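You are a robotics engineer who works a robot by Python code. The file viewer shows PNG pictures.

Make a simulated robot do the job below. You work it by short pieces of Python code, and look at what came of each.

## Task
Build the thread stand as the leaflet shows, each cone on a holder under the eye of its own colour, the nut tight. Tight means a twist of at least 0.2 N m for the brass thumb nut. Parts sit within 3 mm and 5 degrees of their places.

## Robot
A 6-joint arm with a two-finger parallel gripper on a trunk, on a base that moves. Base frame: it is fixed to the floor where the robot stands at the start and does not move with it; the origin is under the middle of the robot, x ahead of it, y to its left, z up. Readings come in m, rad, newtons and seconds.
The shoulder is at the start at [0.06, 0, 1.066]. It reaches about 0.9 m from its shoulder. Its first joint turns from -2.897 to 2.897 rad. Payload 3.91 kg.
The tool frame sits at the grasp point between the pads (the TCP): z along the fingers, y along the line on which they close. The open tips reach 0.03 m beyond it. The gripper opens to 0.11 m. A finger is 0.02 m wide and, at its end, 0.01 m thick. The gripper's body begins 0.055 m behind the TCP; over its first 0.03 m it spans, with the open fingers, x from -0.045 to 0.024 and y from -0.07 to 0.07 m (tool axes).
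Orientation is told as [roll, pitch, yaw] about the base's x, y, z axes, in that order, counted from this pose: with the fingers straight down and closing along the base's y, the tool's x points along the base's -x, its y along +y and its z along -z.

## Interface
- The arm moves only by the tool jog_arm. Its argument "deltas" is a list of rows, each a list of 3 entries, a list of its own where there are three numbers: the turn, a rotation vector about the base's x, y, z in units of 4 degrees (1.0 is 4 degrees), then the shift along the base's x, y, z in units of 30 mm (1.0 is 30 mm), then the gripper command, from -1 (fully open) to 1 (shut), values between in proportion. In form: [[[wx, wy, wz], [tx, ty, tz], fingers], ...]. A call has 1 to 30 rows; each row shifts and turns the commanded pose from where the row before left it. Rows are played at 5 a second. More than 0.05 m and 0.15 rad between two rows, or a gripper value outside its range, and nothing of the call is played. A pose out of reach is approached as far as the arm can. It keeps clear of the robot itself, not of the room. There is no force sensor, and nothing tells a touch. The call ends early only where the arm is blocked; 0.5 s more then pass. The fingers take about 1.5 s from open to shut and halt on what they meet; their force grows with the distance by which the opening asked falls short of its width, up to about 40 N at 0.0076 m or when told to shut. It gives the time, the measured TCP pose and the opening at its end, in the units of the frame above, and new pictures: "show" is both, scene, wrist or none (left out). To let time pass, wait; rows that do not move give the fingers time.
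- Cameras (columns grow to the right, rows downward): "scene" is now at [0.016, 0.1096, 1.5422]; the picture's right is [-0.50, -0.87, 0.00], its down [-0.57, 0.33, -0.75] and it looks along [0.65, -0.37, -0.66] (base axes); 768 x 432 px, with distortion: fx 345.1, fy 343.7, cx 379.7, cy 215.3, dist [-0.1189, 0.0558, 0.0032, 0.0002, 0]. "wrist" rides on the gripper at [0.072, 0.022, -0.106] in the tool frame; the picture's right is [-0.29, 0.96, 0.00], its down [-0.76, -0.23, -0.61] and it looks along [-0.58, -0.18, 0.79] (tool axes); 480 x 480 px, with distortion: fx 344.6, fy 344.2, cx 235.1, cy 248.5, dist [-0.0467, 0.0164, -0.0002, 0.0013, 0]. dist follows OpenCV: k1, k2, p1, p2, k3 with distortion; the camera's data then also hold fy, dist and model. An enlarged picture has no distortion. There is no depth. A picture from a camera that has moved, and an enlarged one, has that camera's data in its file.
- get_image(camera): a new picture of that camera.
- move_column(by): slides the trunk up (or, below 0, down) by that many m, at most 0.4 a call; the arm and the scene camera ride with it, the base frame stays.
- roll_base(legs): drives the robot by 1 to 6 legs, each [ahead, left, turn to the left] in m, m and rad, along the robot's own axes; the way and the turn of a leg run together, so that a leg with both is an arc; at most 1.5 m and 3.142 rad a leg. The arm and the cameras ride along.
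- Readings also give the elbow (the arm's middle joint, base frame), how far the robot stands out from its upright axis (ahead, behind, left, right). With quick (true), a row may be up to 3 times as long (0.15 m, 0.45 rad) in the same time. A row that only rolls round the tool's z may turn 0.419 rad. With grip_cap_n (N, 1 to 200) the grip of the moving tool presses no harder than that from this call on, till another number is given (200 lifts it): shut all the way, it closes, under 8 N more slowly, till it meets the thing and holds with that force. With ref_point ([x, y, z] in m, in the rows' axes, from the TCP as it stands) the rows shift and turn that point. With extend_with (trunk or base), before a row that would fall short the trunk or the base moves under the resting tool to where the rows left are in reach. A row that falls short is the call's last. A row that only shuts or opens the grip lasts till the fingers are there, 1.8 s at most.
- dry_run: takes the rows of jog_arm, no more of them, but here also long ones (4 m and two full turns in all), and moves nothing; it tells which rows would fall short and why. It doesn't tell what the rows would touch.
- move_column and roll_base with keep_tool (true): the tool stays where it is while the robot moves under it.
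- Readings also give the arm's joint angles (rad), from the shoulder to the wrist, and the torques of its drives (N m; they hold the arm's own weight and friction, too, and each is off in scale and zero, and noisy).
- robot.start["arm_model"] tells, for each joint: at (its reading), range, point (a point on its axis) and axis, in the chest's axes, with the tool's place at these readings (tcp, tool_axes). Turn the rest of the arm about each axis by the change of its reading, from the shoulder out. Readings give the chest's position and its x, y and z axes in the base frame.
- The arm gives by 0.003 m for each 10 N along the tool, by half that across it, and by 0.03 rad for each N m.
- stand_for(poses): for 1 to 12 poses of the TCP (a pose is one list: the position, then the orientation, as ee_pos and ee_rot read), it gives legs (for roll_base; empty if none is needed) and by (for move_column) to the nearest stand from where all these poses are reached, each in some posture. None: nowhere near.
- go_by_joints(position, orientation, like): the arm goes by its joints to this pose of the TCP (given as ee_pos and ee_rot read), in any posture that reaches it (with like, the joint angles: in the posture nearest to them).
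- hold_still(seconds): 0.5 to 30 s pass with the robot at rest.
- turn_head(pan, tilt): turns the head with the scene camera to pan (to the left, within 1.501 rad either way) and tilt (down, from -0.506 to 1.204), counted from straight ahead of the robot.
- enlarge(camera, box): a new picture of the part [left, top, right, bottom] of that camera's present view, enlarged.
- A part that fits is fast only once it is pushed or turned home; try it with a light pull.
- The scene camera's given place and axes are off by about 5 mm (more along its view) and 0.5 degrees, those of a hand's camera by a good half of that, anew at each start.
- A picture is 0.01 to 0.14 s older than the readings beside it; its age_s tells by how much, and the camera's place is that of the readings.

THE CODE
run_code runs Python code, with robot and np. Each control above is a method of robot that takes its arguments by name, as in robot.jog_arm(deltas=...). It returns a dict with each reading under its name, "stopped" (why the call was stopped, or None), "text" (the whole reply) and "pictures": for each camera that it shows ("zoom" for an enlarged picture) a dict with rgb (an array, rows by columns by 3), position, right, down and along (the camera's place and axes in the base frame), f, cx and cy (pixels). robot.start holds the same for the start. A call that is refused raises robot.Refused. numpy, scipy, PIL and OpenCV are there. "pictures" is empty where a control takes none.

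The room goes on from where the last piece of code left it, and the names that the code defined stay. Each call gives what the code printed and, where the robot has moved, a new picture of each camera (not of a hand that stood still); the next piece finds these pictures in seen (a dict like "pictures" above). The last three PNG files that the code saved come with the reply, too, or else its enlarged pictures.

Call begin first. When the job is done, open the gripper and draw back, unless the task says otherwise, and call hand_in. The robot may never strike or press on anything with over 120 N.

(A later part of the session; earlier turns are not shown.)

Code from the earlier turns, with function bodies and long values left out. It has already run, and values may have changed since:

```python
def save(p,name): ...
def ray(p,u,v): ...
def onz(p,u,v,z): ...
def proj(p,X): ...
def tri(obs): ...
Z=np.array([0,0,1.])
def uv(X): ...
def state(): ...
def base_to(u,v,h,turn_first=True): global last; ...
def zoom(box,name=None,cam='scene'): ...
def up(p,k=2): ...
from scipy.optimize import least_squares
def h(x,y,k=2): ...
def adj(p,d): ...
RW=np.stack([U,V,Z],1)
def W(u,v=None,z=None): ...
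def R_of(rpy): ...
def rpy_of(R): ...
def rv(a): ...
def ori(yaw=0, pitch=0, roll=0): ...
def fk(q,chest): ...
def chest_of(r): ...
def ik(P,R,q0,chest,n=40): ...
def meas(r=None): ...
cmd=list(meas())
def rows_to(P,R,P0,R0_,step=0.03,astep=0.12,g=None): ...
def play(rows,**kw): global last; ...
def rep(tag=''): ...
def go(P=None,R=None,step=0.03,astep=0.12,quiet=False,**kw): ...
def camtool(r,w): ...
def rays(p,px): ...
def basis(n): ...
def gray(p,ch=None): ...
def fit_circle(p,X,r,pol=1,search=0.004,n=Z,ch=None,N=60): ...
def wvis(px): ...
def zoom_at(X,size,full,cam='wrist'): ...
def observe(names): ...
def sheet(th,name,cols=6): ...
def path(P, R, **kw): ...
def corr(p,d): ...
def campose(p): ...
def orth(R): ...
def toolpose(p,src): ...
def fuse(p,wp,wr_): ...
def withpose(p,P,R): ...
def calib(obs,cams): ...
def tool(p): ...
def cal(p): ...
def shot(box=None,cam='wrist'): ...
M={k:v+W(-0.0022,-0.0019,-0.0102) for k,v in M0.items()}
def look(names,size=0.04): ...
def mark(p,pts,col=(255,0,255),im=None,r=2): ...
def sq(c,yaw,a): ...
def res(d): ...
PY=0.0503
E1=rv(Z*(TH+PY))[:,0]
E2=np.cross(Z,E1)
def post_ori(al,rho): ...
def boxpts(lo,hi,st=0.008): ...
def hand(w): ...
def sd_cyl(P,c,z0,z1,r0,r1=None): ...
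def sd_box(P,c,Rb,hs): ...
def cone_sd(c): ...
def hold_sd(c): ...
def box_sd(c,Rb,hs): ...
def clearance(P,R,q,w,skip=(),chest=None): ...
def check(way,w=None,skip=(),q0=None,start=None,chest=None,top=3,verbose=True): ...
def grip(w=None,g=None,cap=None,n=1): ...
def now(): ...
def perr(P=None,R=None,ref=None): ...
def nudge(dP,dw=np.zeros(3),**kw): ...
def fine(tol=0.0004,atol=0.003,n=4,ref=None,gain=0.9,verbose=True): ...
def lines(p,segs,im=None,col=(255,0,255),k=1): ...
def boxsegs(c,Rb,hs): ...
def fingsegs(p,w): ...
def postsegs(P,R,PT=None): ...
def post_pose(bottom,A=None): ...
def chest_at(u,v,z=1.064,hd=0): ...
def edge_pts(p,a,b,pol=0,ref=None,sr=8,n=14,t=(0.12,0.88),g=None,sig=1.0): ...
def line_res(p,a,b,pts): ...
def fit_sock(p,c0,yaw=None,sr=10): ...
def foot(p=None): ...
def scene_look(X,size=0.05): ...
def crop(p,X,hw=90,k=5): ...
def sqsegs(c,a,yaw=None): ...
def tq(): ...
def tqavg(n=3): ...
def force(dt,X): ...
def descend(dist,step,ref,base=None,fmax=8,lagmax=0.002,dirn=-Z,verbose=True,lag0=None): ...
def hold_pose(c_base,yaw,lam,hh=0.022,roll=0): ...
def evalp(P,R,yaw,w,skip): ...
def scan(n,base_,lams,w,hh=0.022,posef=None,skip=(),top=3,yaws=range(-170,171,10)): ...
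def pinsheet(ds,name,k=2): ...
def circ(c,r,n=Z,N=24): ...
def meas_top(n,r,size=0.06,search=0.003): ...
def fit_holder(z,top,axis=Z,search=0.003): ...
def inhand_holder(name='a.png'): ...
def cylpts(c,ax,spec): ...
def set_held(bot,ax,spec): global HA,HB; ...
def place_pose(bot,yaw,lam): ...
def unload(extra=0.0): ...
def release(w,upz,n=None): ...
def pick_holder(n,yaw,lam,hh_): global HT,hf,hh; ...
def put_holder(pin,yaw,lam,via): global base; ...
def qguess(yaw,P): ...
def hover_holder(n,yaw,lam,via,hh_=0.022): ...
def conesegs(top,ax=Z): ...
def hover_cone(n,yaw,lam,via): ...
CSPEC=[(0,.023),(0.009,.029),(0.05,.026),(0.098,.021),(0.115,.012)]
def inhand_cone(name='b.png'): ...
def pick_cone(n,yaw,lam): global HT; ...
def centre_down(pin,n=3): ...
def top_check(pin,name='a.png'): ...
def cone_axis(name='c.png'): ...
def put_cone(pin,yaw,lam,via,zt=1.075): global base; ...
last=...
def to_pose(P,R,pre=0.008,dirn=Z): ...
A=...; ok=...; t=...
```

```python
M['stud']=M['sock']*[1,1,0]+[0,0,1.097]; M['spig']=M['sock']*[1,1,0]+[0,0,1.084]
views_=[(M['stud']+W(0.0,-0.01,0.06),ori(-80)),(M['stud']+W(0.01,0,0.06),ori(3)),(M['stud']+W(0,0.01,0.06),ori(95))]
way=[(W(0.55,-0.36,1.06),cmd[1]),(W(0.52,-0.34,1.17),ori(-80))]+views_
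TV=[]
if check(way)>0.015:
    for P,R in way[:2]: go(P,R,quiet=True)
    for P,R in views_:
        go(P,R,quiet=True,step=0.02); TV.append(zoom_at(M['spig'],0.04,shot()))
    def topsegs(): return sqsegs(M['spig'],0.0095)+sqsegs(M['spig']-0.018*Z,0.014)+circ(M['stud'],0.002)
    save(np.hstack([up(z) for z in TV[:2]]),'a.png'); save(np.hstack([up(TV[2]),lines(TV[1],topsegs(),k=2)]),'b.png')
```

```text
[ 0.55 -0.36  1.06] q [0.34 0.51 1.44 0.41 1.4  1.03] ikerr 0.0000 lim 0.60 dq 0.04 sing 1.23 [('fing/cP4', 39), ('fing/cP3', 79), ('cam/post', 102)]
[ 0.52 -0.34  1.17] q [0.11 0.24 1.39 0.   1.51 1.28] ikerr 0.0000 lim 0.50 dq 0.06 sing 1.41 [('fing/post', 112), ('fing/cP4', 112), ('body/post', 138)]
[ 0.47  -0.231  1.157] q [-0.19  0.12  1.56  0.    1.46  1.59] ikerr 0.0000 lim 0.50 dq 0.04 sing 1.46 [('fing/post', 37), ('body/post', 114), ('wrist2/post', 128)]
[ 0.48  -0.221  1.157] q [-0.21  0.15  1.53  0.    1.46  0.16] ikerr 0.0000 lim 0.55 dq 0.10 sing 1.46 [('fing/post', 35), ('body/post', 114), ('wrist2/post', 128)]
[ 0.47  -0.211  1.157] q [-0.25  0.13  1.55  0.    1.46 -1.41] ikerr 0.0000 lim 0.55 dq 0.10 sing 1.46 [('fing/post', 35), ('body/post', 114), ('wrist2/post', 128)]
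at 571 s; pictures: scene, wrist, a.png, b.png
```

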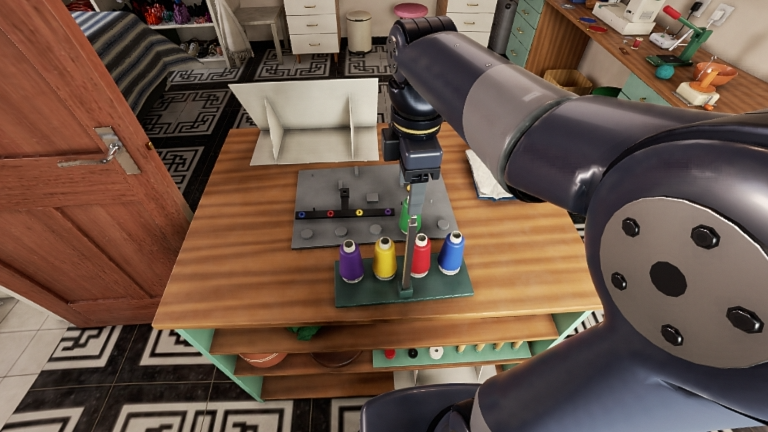

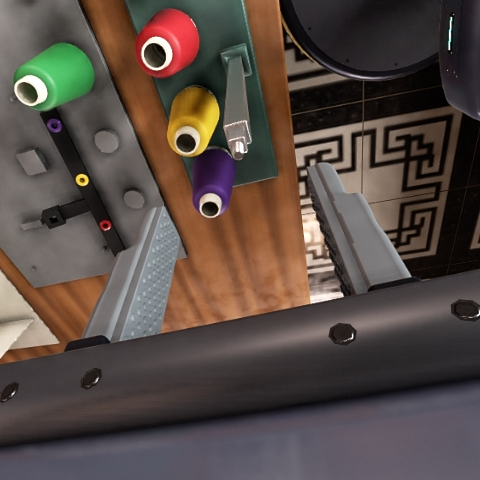

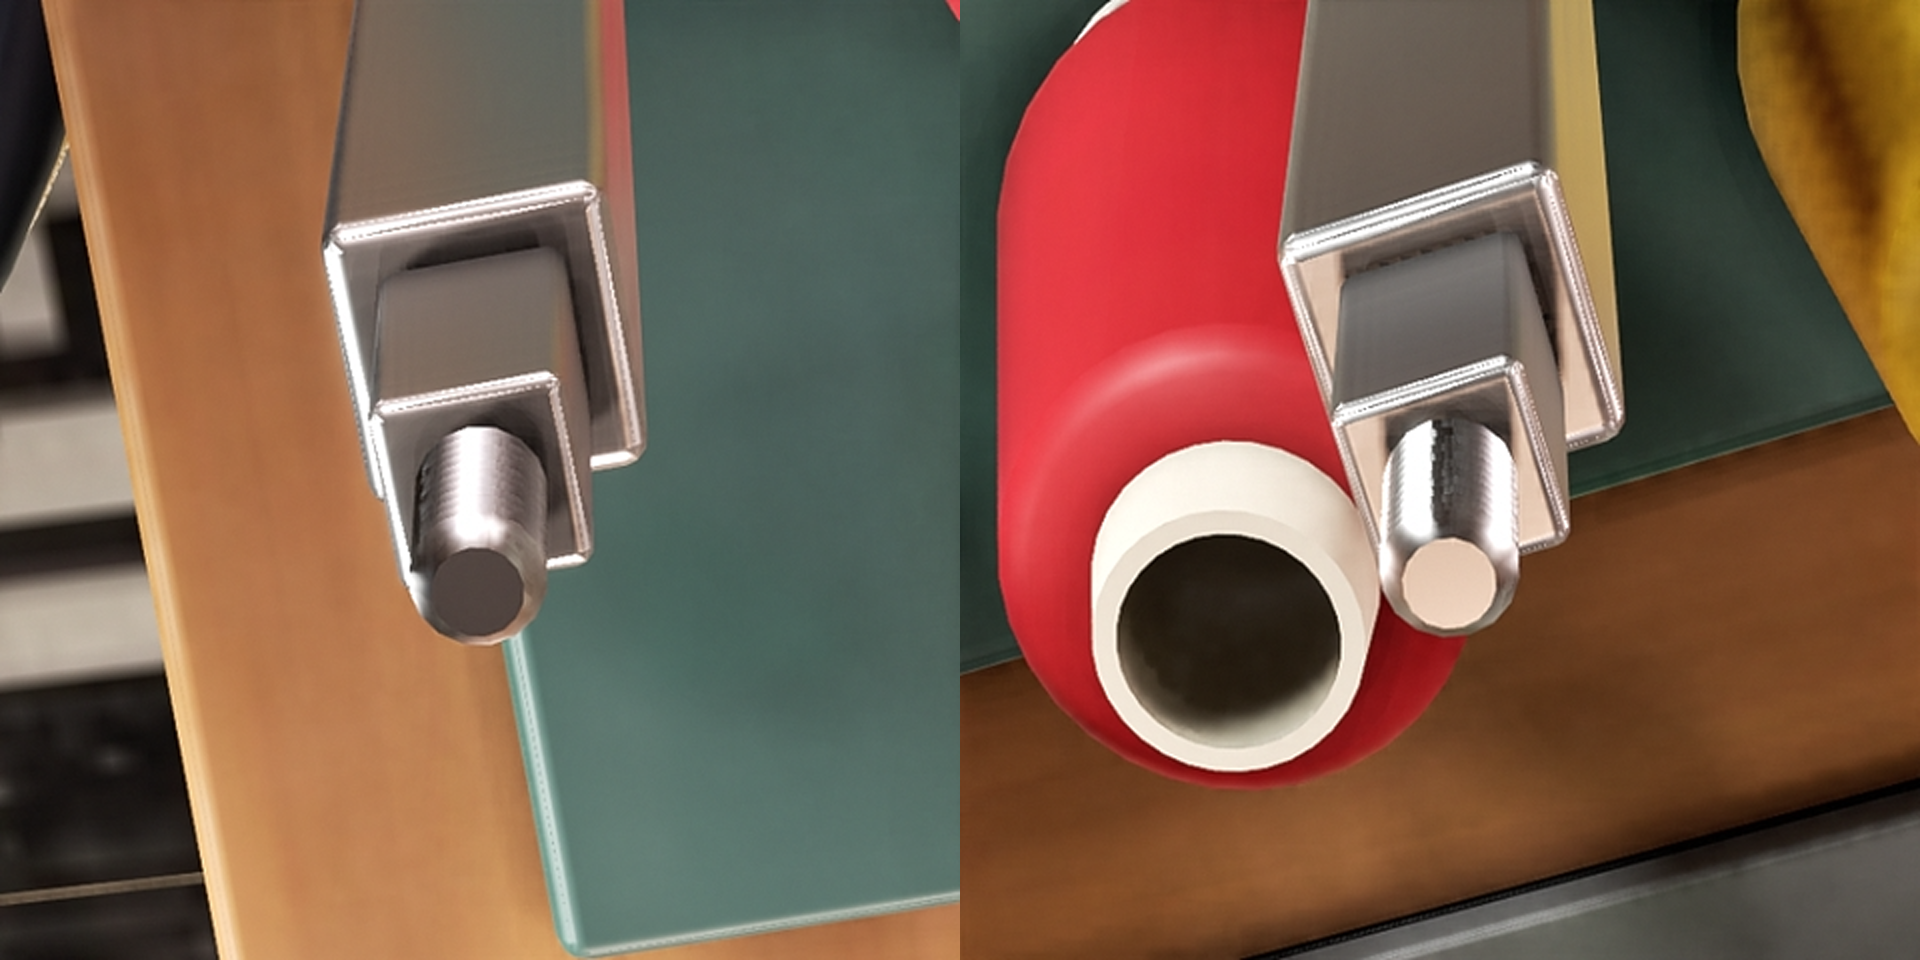

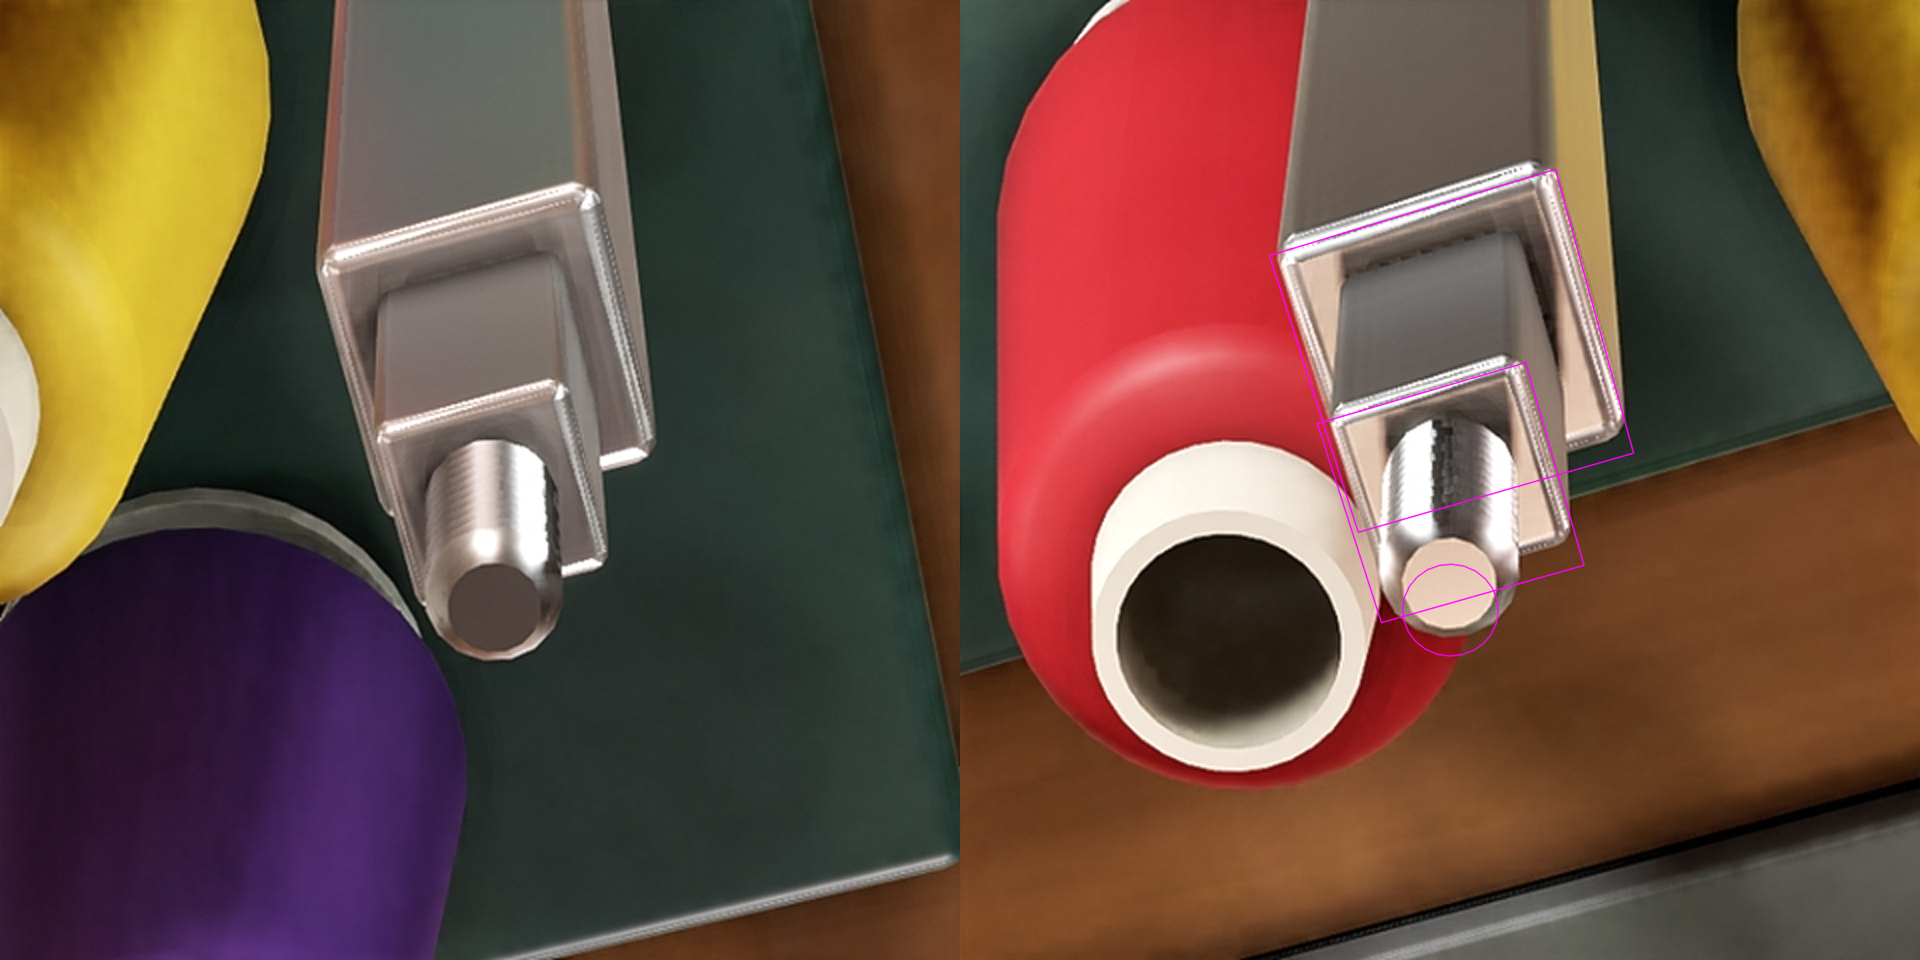

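```python
X,e=tri([(TV[0],*h(478,592)),(TV[1],*h(488,582)),(TV[2],*h(494,607))]); print('stud',uv(X).round(4),e,uv(M['sock']).round(4)); M['stud']=X
def fit_sq(obs,c0,a0):
    def res(x):
        out=[]
        for p,cs in obs:
            q=proj(p,sq(x[:3],x[3],x[4]))
            for c in cs:
                c=h(*c); k=np.linalg.norm(q-c,axis=1).argmin(); out+=list((q[k]-c)*((x[:3]-p['position'])@p['along'])/p['f']*1e3)
        return out
    s=least_squares(res,np.r_[c0,PY,a0],x_scale=0.001); print(uv(s.x[:3]).round(4),s.x[3:].round(4),np.abs(s.fun).max().round(2)); return s.x
x=fit_sq([(TV[0],[(377,410),(552,378),(585,560)]),(TV[1],[(378,412),(553,362),(603,538)]),(TV[2],[(385,428),(561,387),(602,563)])],M['spig'],0.009); M['spig']=x[:3]
x=fit_sq([(TV[0],[(334,236),(590,188),(637,456)]),(TV[1],[(329,250),(583,172),(655,428)]),(TV[2],[(327,259),(586,192),(648,453)])],M['spig']-0.018*Z,0.013); M['shl']=x[:3]
hubc=M['hub']
views_=[(hubc+W(-0.02,0,0.07),ori(95,-15)),(hubc+W(-0.025,0,0.065),ori(175,-20)),(hubc+W(-0.025,0.0,0.07),ori(0,20))]
way=[(W(0.62,-0.12,1.16),ori(95,-10)),views_[0],views_[1],(views_[0][0]+0.02*Z,ori(90,-10,0)),views_[2]]
print(check(way,top=4))
```

```text
stud [ 0.4699 -0.2206  1.0958] [0.0003, 0.0004, 0.0002] [ 0.4703 -0.2208  0.8432]
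[ 0.4699 -0.2206  1.0836] [0.0332 0.0081] 0.42
[ 0.4699 -0.2206  1.0658] [0.0475 0.0127] 0.46
[ 0.62 -0.12  1.16] q [-0.41  0.63  0.89 -0.17  1.67 -1.26] ikerr 0.0000 lim 0.33 dq 0.08 sing 1.47 [('fing/post', 30), ('body/post', 114), ('wrist2/post', 129), ('cam/post', 158)]
[ 0.746 -0.082  0.921] q [-0.41  1.26  0.48 -0.25  1.49 -1.22] ikerr 0.0000 lim 0.36 dq 0.05 sing 1.48 [('elbow/post', 31), ('fing/hub', 33), ('upper/post', 48), ('fore/post', 60)]
[ 0.741 -0.082  0.916] q [-0.39  1.01  1.02 -0.22  0.81 -2.54] ikerr 0.0000 lim 0.46 dq 0.13 sing 0.81 [('fing/hub', 32), ('elbow/post', 40), ('upper/post', 56), ('fing/bar', 56)]
[ 0.746 -0.082  0.941] q [-0.39  1.22  0.48 -0.16  1.51 -1.17] ikerr 0.0000 lim 0.44 dq 0.12 sing 0.86 [('fing/hub', 35), ('elbow/post', 38), ('upper/post', 55), ('fing/bar', 58)]
[ 0.741 -0.082  0.921] q [-0.38  1.    1.03 -0.18  0.8   0.48] ikerr 0.0000 lim 0.48 dq 0.13 sing 0.80 [('fing/hub', 38), ('elbow/post', 43), ('upper/post', 59), ('fing/bar', 62)]
0.03041691131990566
at 571 s; pictures: none, as the robot has not moved
```

```python
last=robot.move_column(by=0.06); cmd[:]=meas(); print(last['chest position'])
BV=[]
views_=[(hubc+W(-0.02,0,0.07),ori(110,-20)),(hubc+W(-0.025,0,0.065),ori(175,-20)),(hubc+W(-0.025,0.0,0.07),ori(0,20))]
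way=[(W(0.62,-0.12,1.16),ori(100,-10)),views_[0],views_[1],(views_[0][0]+0.02*Z,ori(100,-15,0)),(views_[0][0]+0.03*Z,ori(50,10,0)),views_[2]]
if check(way,top=4)>0.03:
    for i,(P,R) in enumerate(way):
        go(P,R,quiet=True,step=0.02)
        if i in(1,2,5):
            full=shot(); d={'hub':zoom_at(hubc-0.003*Z,0.06,full),'full':full}
            for n in('Ey','Er'):
                if wvis(proj(full,M[n])[0]): d[n]=zoom_at(M[n],0.04,full)
            BV.append(d); print(list(d))
    save(np.hstack([up(d['hub']) for d in BV[:2]]),'a.png'); save(np.hstack([up(BV[2]['hub']),up(BV[1]['full'])]),'b.png')
```

```text
[0.1461, -0.2659, 1.1227]
[ 0.62 -0.12  1.16] q [-0.41  0.65  1.04 -0.17  1.49 -1.32] ikerr 0.0000 lim 0.51 dq 0.05 sing 1.44 [('fing/post', 73), ('body/post', 146), ('wrist2/post', 177), ('cam/post', 191)]
[ 0.746 -0.082  0.921] q [-0.44  1.3   0.59 -0.36  1.3  -1.37] ikerr 0.0000 lim 0.54 dq 0.05 sing 1.29 [('fing/hub', 33), ('fing/bar', 61), ('elbow/post', 76), ('fing/tray', 79)]
[ 0.741 -0.082  0.916] q [-0.39  1.11  1.02 -0.24  0.71 -2.51] ikerr 0.0000 lim 0.49 dq 0.14 sing 0.71 [('fing/hub', 32), ('fing/bar', 57), ('fing/tray', 74), ('fing/table', 81)]
[ 0.746 -0.082  0.941] q [-0.41  1.29  0.53 -0.26  1.39 -1.28] ikerr 0.0000 lim 0.49 dq 0.12 sing 0.76 [('fing/hub', 35), ('fing/bar', 58), ('elbow/post', 75), ('fing/tray', 75)]
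[ 0.746 -0.082  0.951] q [-0.3   1.14  0.81  0.11  1.05 -0.62] ikerr 0.0000 lim 0.50 dq 0.08 sing 1.05 [('fing/hub', 55), ('elbow/post', 77), ('fing/bar', 81), ('upper/post', 90)]
[ 0.741 -0.082  0.921] q [-0.38  1.09  1.03 -0.2   0.7   0.51] ikerr 0.0000 lim 0.82 dq 0.16 sing 0.70 [('fing/hub', 38), ('fing/bar', 63), ('fing/tray', 79), ('fing/table', 86)]
['hub', 'full', 'Ey', 'Er']
['hub', 'full', 'Ey', 'Er']
['hub', 'full', 'Ey']
at 588 s; pictures: scene, wrist, a.png, b.png
```

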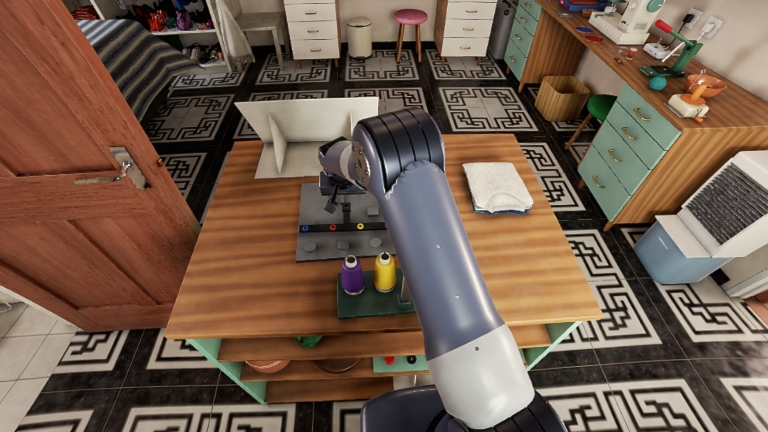

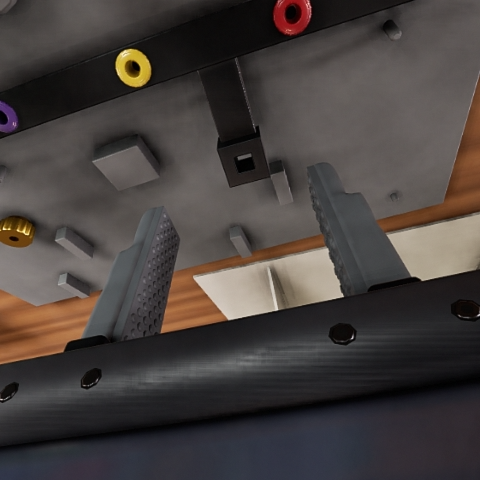

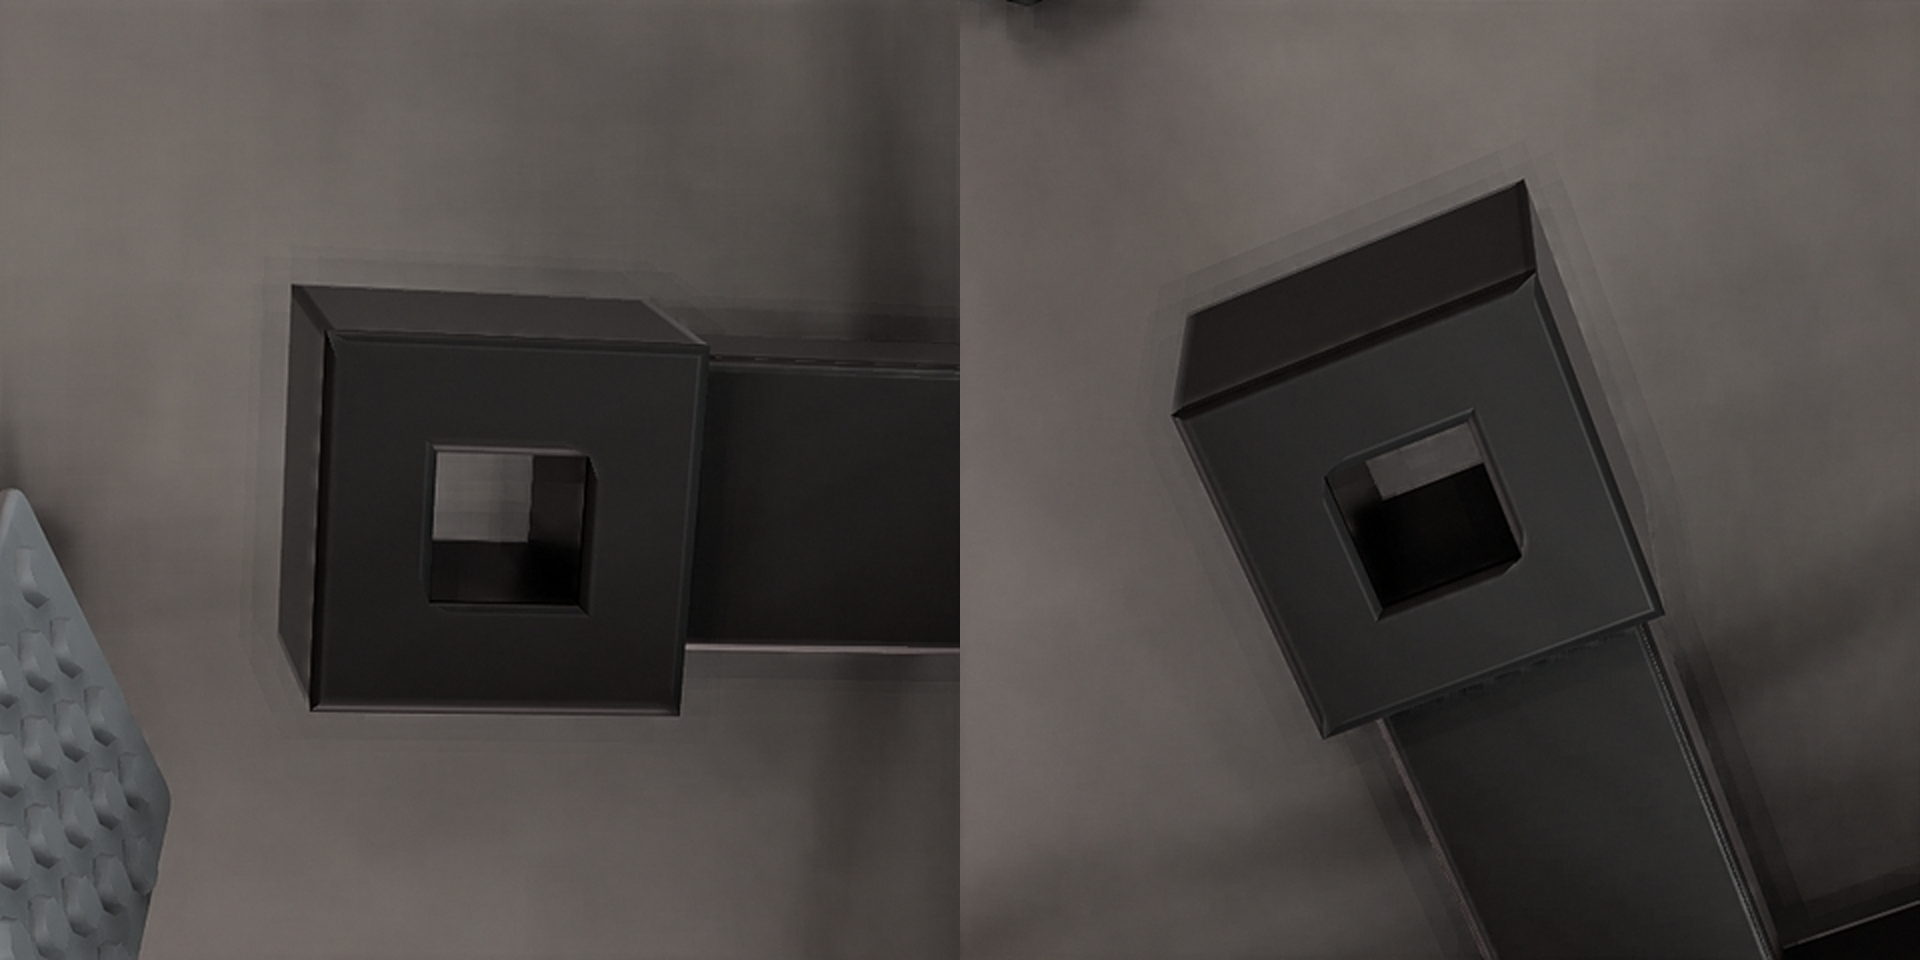

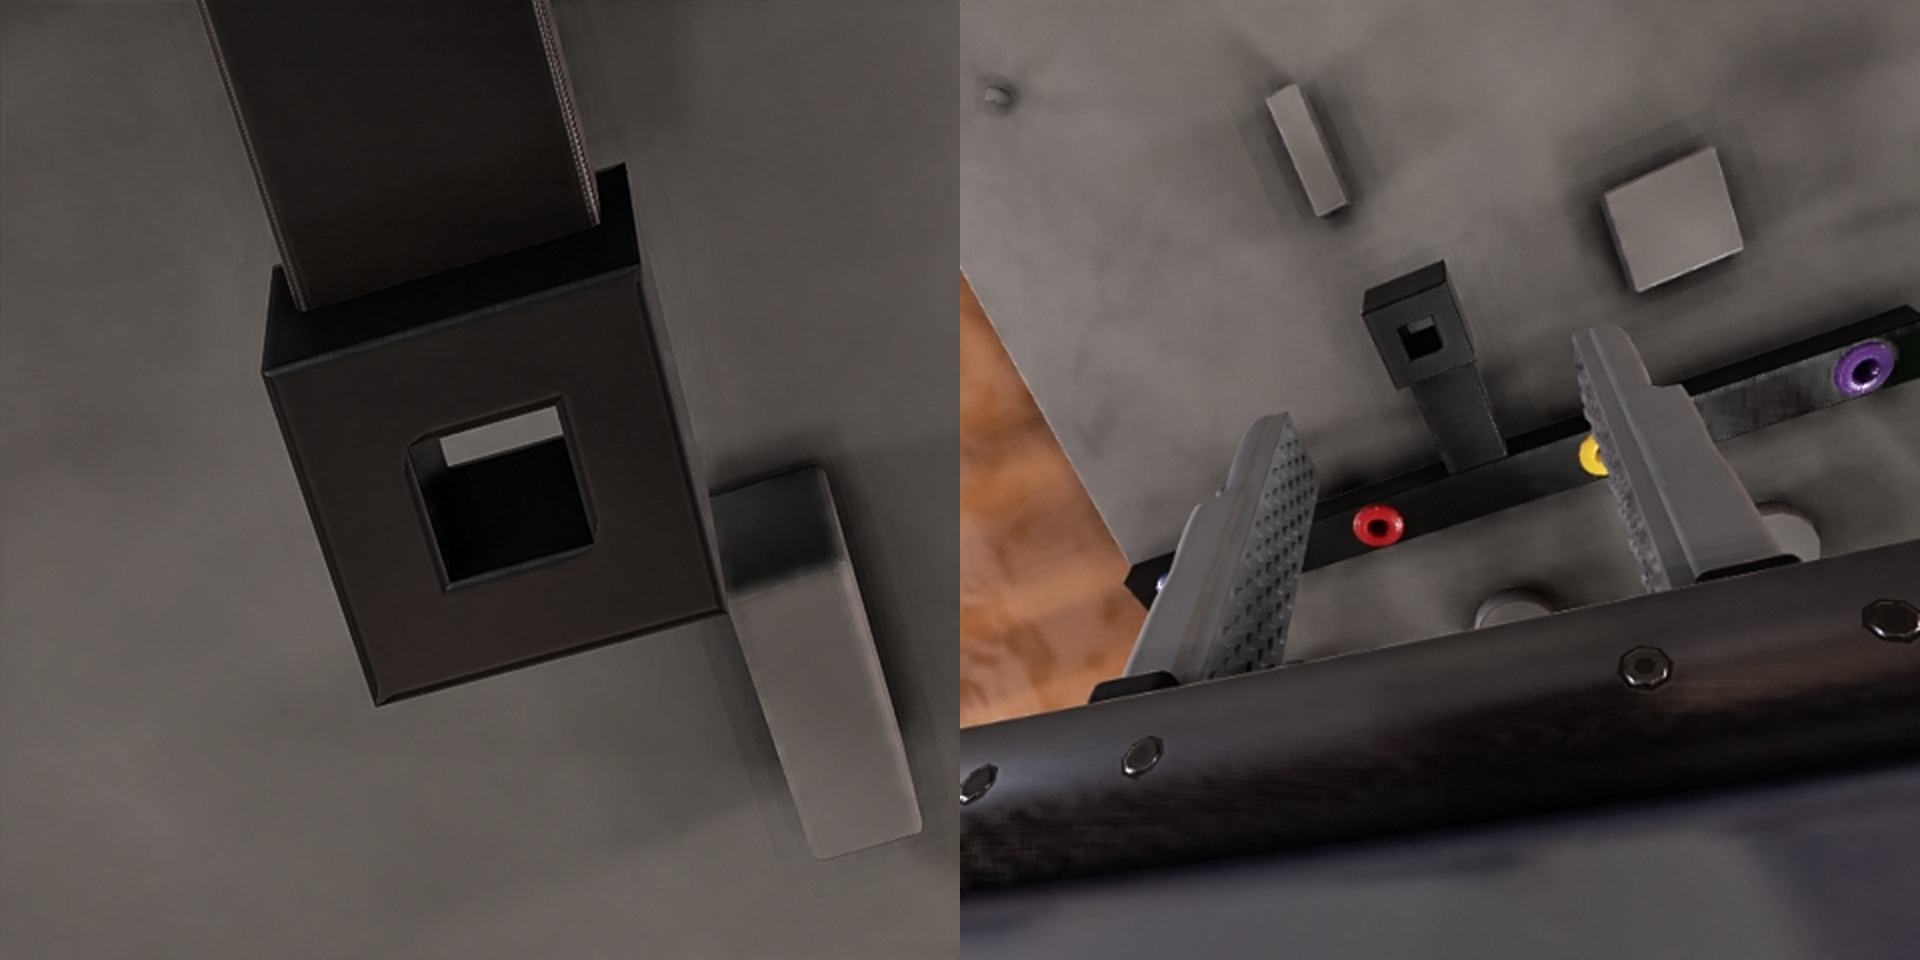

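```python
HO=[([(326,331),(709,346),(680,715),(311,711)],[(293,285),(640,300),(279,635)],[(434,451),(587,457),(581,605),(429,602)]),
    ([(212,414),(575,271),(704,612),(364,738)],[(227,317),(564,180)],[(366,478),(512,420),(562,556),(423,607)]),
    ([(262,374),(640,264),(728,612),(376,706)],[(273,267),(625,162)],[(409,447),(557,405),(594,541),(448,584)])]
SG=np.array([(1,1,0),(1,-1,0),(-1,-1,0),(-1,1,0)],float)
Rb0=RW@rv([0,-0.33,0])
def hubpts(c,Rb,a,hg,b): return c+(SG*a/2)@Rb.T, c+(SG*a/2-[0,0,hg])@Rb.T, c+(SG*b/2-[0,0,0.0003])@Rb.T
def res(x):
    Rb=Rb0@rv(x[3:6]); out=[]
    for d,ob in zip(BV,HO):
        p=d['hub']
        for X,cs in zip(hubpts(x[:3],Rb,*x[6:]),ob):
            q=proj(p,X)
            for c in cs:
                c=h(*c); k=np.linalg.norm(q-c,axis=1).argmin(); out+=list((q[k]-c)*((x[:3]-p['position'])@p['along'])/p['f']*1e3)
    return out
s=least_squares(res,np.r_[hubc,0,0,0,0.024,0.018,0.0096],x_scale=0.001); print(uv(s.x[:3]).round(4),s.x[3:].round(4),np.abs(s.fun).max().round(2),np.std(s.fun).round(2))
HUBc=s.x[:3]; Rb=Rb0@rv(s.x[3:6]); HDIM=s.x[6:]; print(uv(Rb.T).round(4))
for n in('Ey','Er'):
    ob=[]
    for d in BV:
        if n in d:
            f=fit_circle(d[n],M[n],0.0075,pol=-1,n=Rb[:,2],search=0.003,ch=[1,0,0]); print(n,f and (round(f['r']*1e3,2),f['inl']))
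            if f and f['inl']>0.55: ob.append((d[n],*f['px']))
    if len(ob)>1: X,e=tri(ob); print(n,(Rb.T@(X-HUBc)).round(4),e)
for n in('Ep','Ey','Er','Eb'): print(n,(Rb.T@(M[n]-M['hub'])).round(4))
```

```text
[ 0.7641 -0.0803  0.8511] [0.0034 0.0023 0.0051 0.0237 0.0177 0.0095] 0.59 0.34
[[ 0.9468  0.0051  0.3219]
 [-0.0059  1.      0.0016]
 [-0.3219 -0.0034  0.9468]]
Ey (np.float64(8.49), 1.0)
Ey (np.float64(7.61), 0.36666666666666664)
Ey (np.float64(7.58), 0.4166666666666667)
Er (np.float64(8.5), 0.9333333333333333)
Er (np.float64(7.82), 0.5333333333333333)
Ep [-0.0607 -0.1163 -0.007 ]
Ey [-0.0601 -0.0384 -0.0073]
Er [-0.0597  0.0394 -0.0074]
Eb [-0.0588  0.1168 -0.0073]
at 588 s; pictures: none, as the robot has not moved
```

```python
Rg=np.stack([Rb[:,0],-Rb[:,1],-Rb[:,2]],1); nb=Rb[:,2]; Pg=HUBc+0.014*nb
v0=(hubc+W(-0.02,0,0.10),ori(100,-15))
way=[(hubc+W(-0.02,0,0.10),ori(50,10)),v0,(Pg+0.045*nb,Rg),(Pg,Rg)]
if check(way,w=0.042,skip=['hub'],top=4)>0.008:
    grip(0.042)
    for P,R in way[:3]: go(P,R,quiet=True,step=0.02)
    fine(tol=0.001,atol=0.004,n=2)
    def hubsegs(c,R_): return boxsegs(c-0.009*R_[:,2],R_,[.012,.012,.009])+boxsegs(c-0.009*R_[:,2],R_,[.00475,.00475,.009])
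    z0=zoom_at(HUBc,0.07,shot())
    to_pose(Pg,Rg,dirn=nb); z1=zoom_at(HUBc,0.07,shot())
    save(np.hstack([lines(z,hubsegs(HUBc,Rb),k=2) for z in(z0,z1)]),'a.png')
```

```text
[ 0.746 -0.082  0.951] q [-0.3   1.13  0.81  0.11  1.05 -0.62] ikerr 0.0000 lim 0.78 dq 0.17 sing 0.72 [('fing/bar', 66), ('fing/tray', 82), ('fing/table', 89), ('cam/cP1', 96)]
[ 0.746 -0.082  0.951] q [-0.41  1.28  0.53 -0.26  1.4  -1.28] ikerr 0.0000 lim 0.50 dq 0.08 sing 1.11 [('elbow/post', 80), ('fing/bar', 90), ('upper/post', 93), ('fore/post', 104)]
[ 0.745 -0.08   0.907] q [-0.37  1.13  0.99 -0.17  0.71 -2.66] ikerr 0.0000 lim 0.34 dq 0.13 sing 0.71 [('fing/bar', 51), ('fing/tray', 64), ('fing/table', 71), ('elbow/post', 86)]
[ 0.76  -0.08   0.864] q [-0.36  1.24  0.9  -0.17  0.69 -2.67] ikerr 0.0000 lim 0.33 dq 0.04 sing 0.69 [('fing/tray', 22), ('fing/table', 29), ('fing/bar', 36), ('body/bar', 73)]
fine 2 left mm [ 0.87 -1.14 -0.28] mrad [-1.1  0.7  2. ]
at pose, left [ 0.22  0.09 -0.05] [-2.   0.5  2.6]
at 600 s; pictures: scene, wrist, a.png
```

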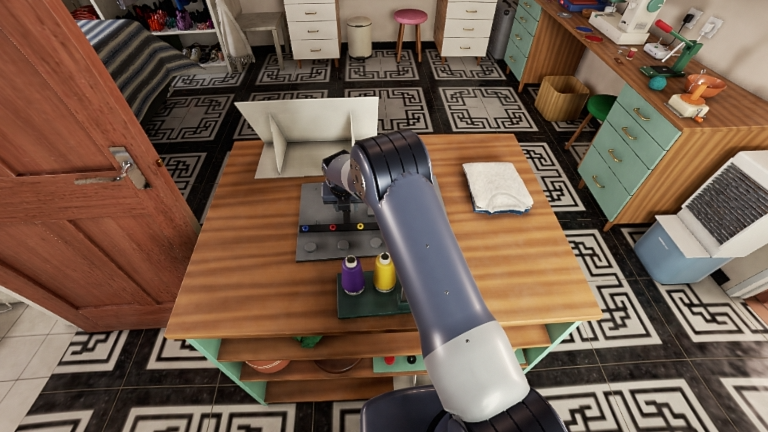

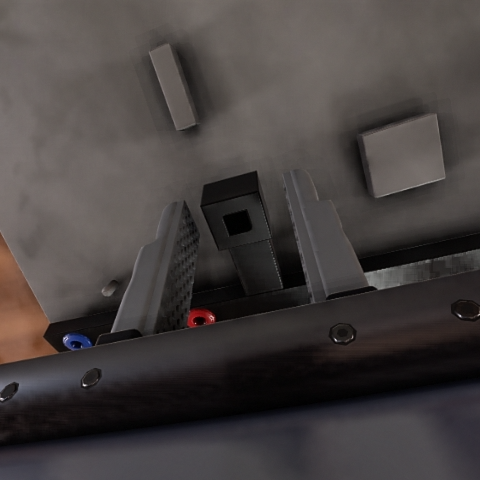

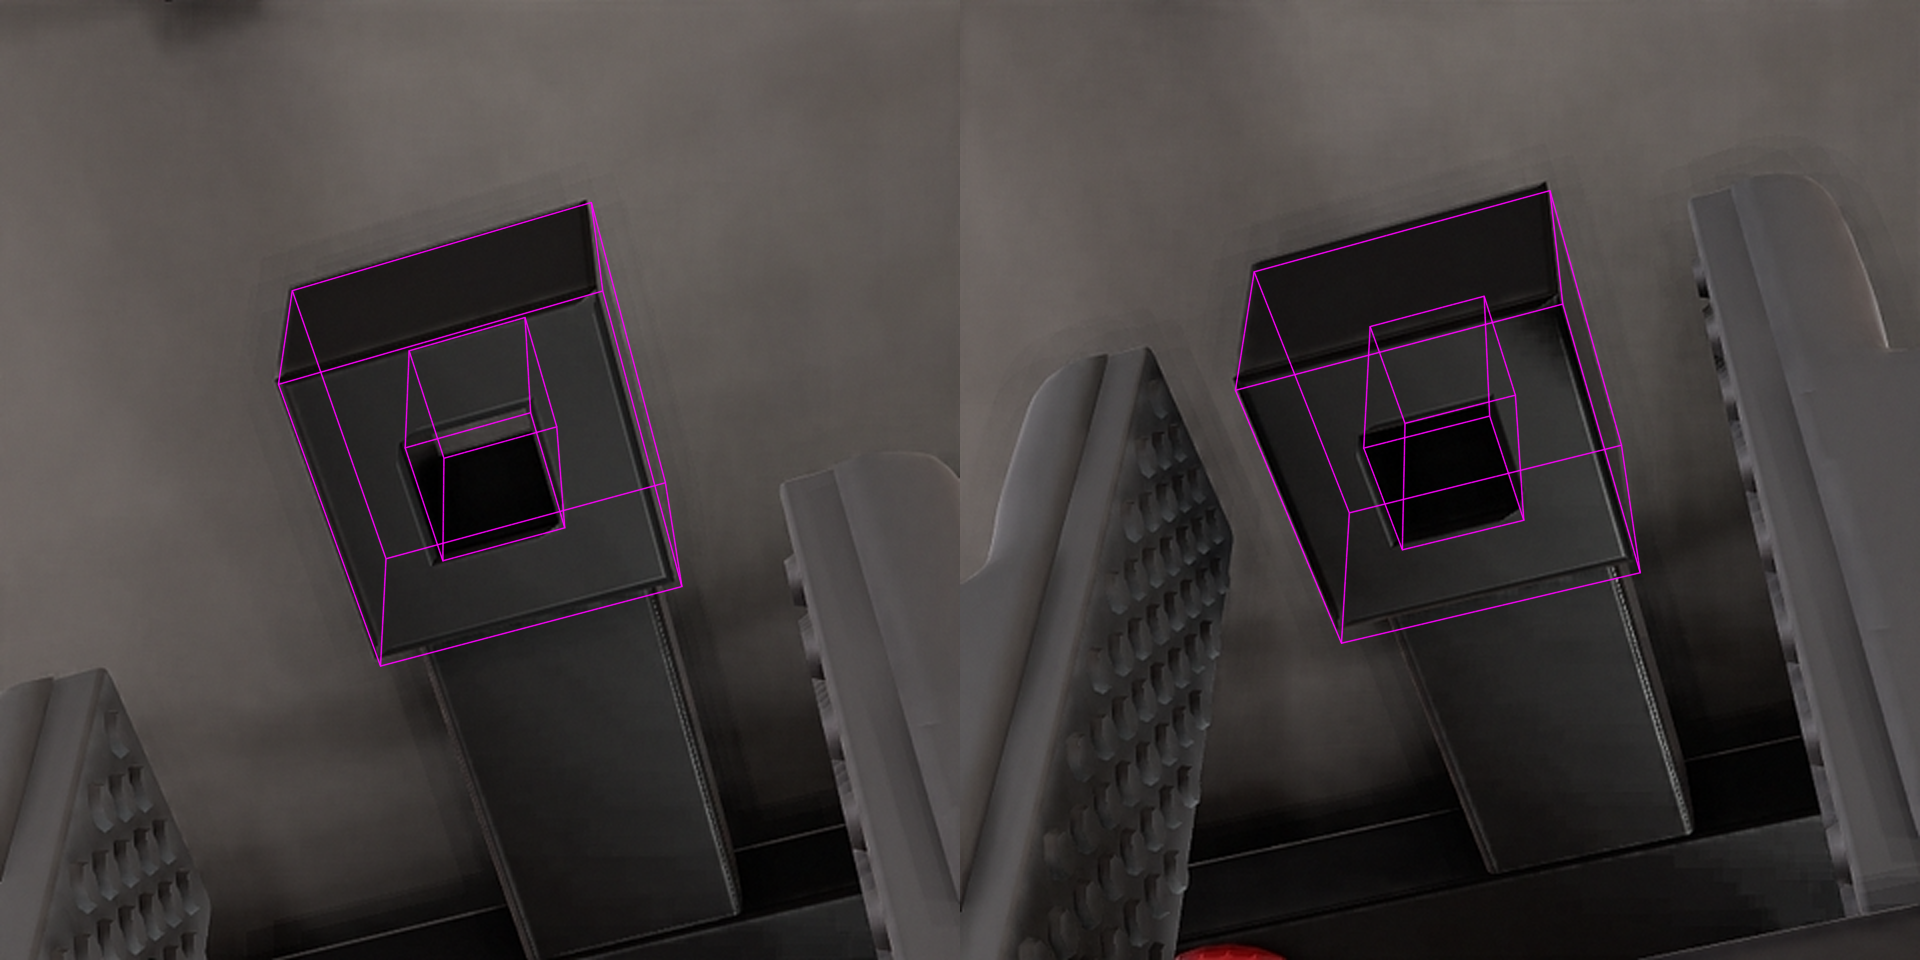

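```python
Tpre=[now()]
print(grip(g=1,cap=10),grip(g=1,cap=200,n=3)); Tpre.append(now())
f0=shot(); z0=shot([170,150,310,290])
go(cmd[0]+0.012*Z,step=0.004,quiet=True); go(cmd[0]+0.05*Z,step=0.012)
f1=shot(); z1=shot([170,150,310,290])
save(np.hstack([up(z0),up(z1)]),'a.png'); save(np.hstack([up(f0),up(f1)]),'b.png')
```

```text
0.0237 0.023
 tcp [ 0.7585 -0.0814  0.9266] err mm [-1.1 -1.1  0.3] rot err mrad [ 1. -2. -3.] w 0.023 q [-0.363, 1.127, 0.0, 0.932, -0.159, 0.777, -2.686] tq [-2.26, -23.24, 0.05, -7.1, -0.29, -0.46, -0.14] chest z 1.1229
at 605 s; pictures: scene, wrist, a.png, b.png
```

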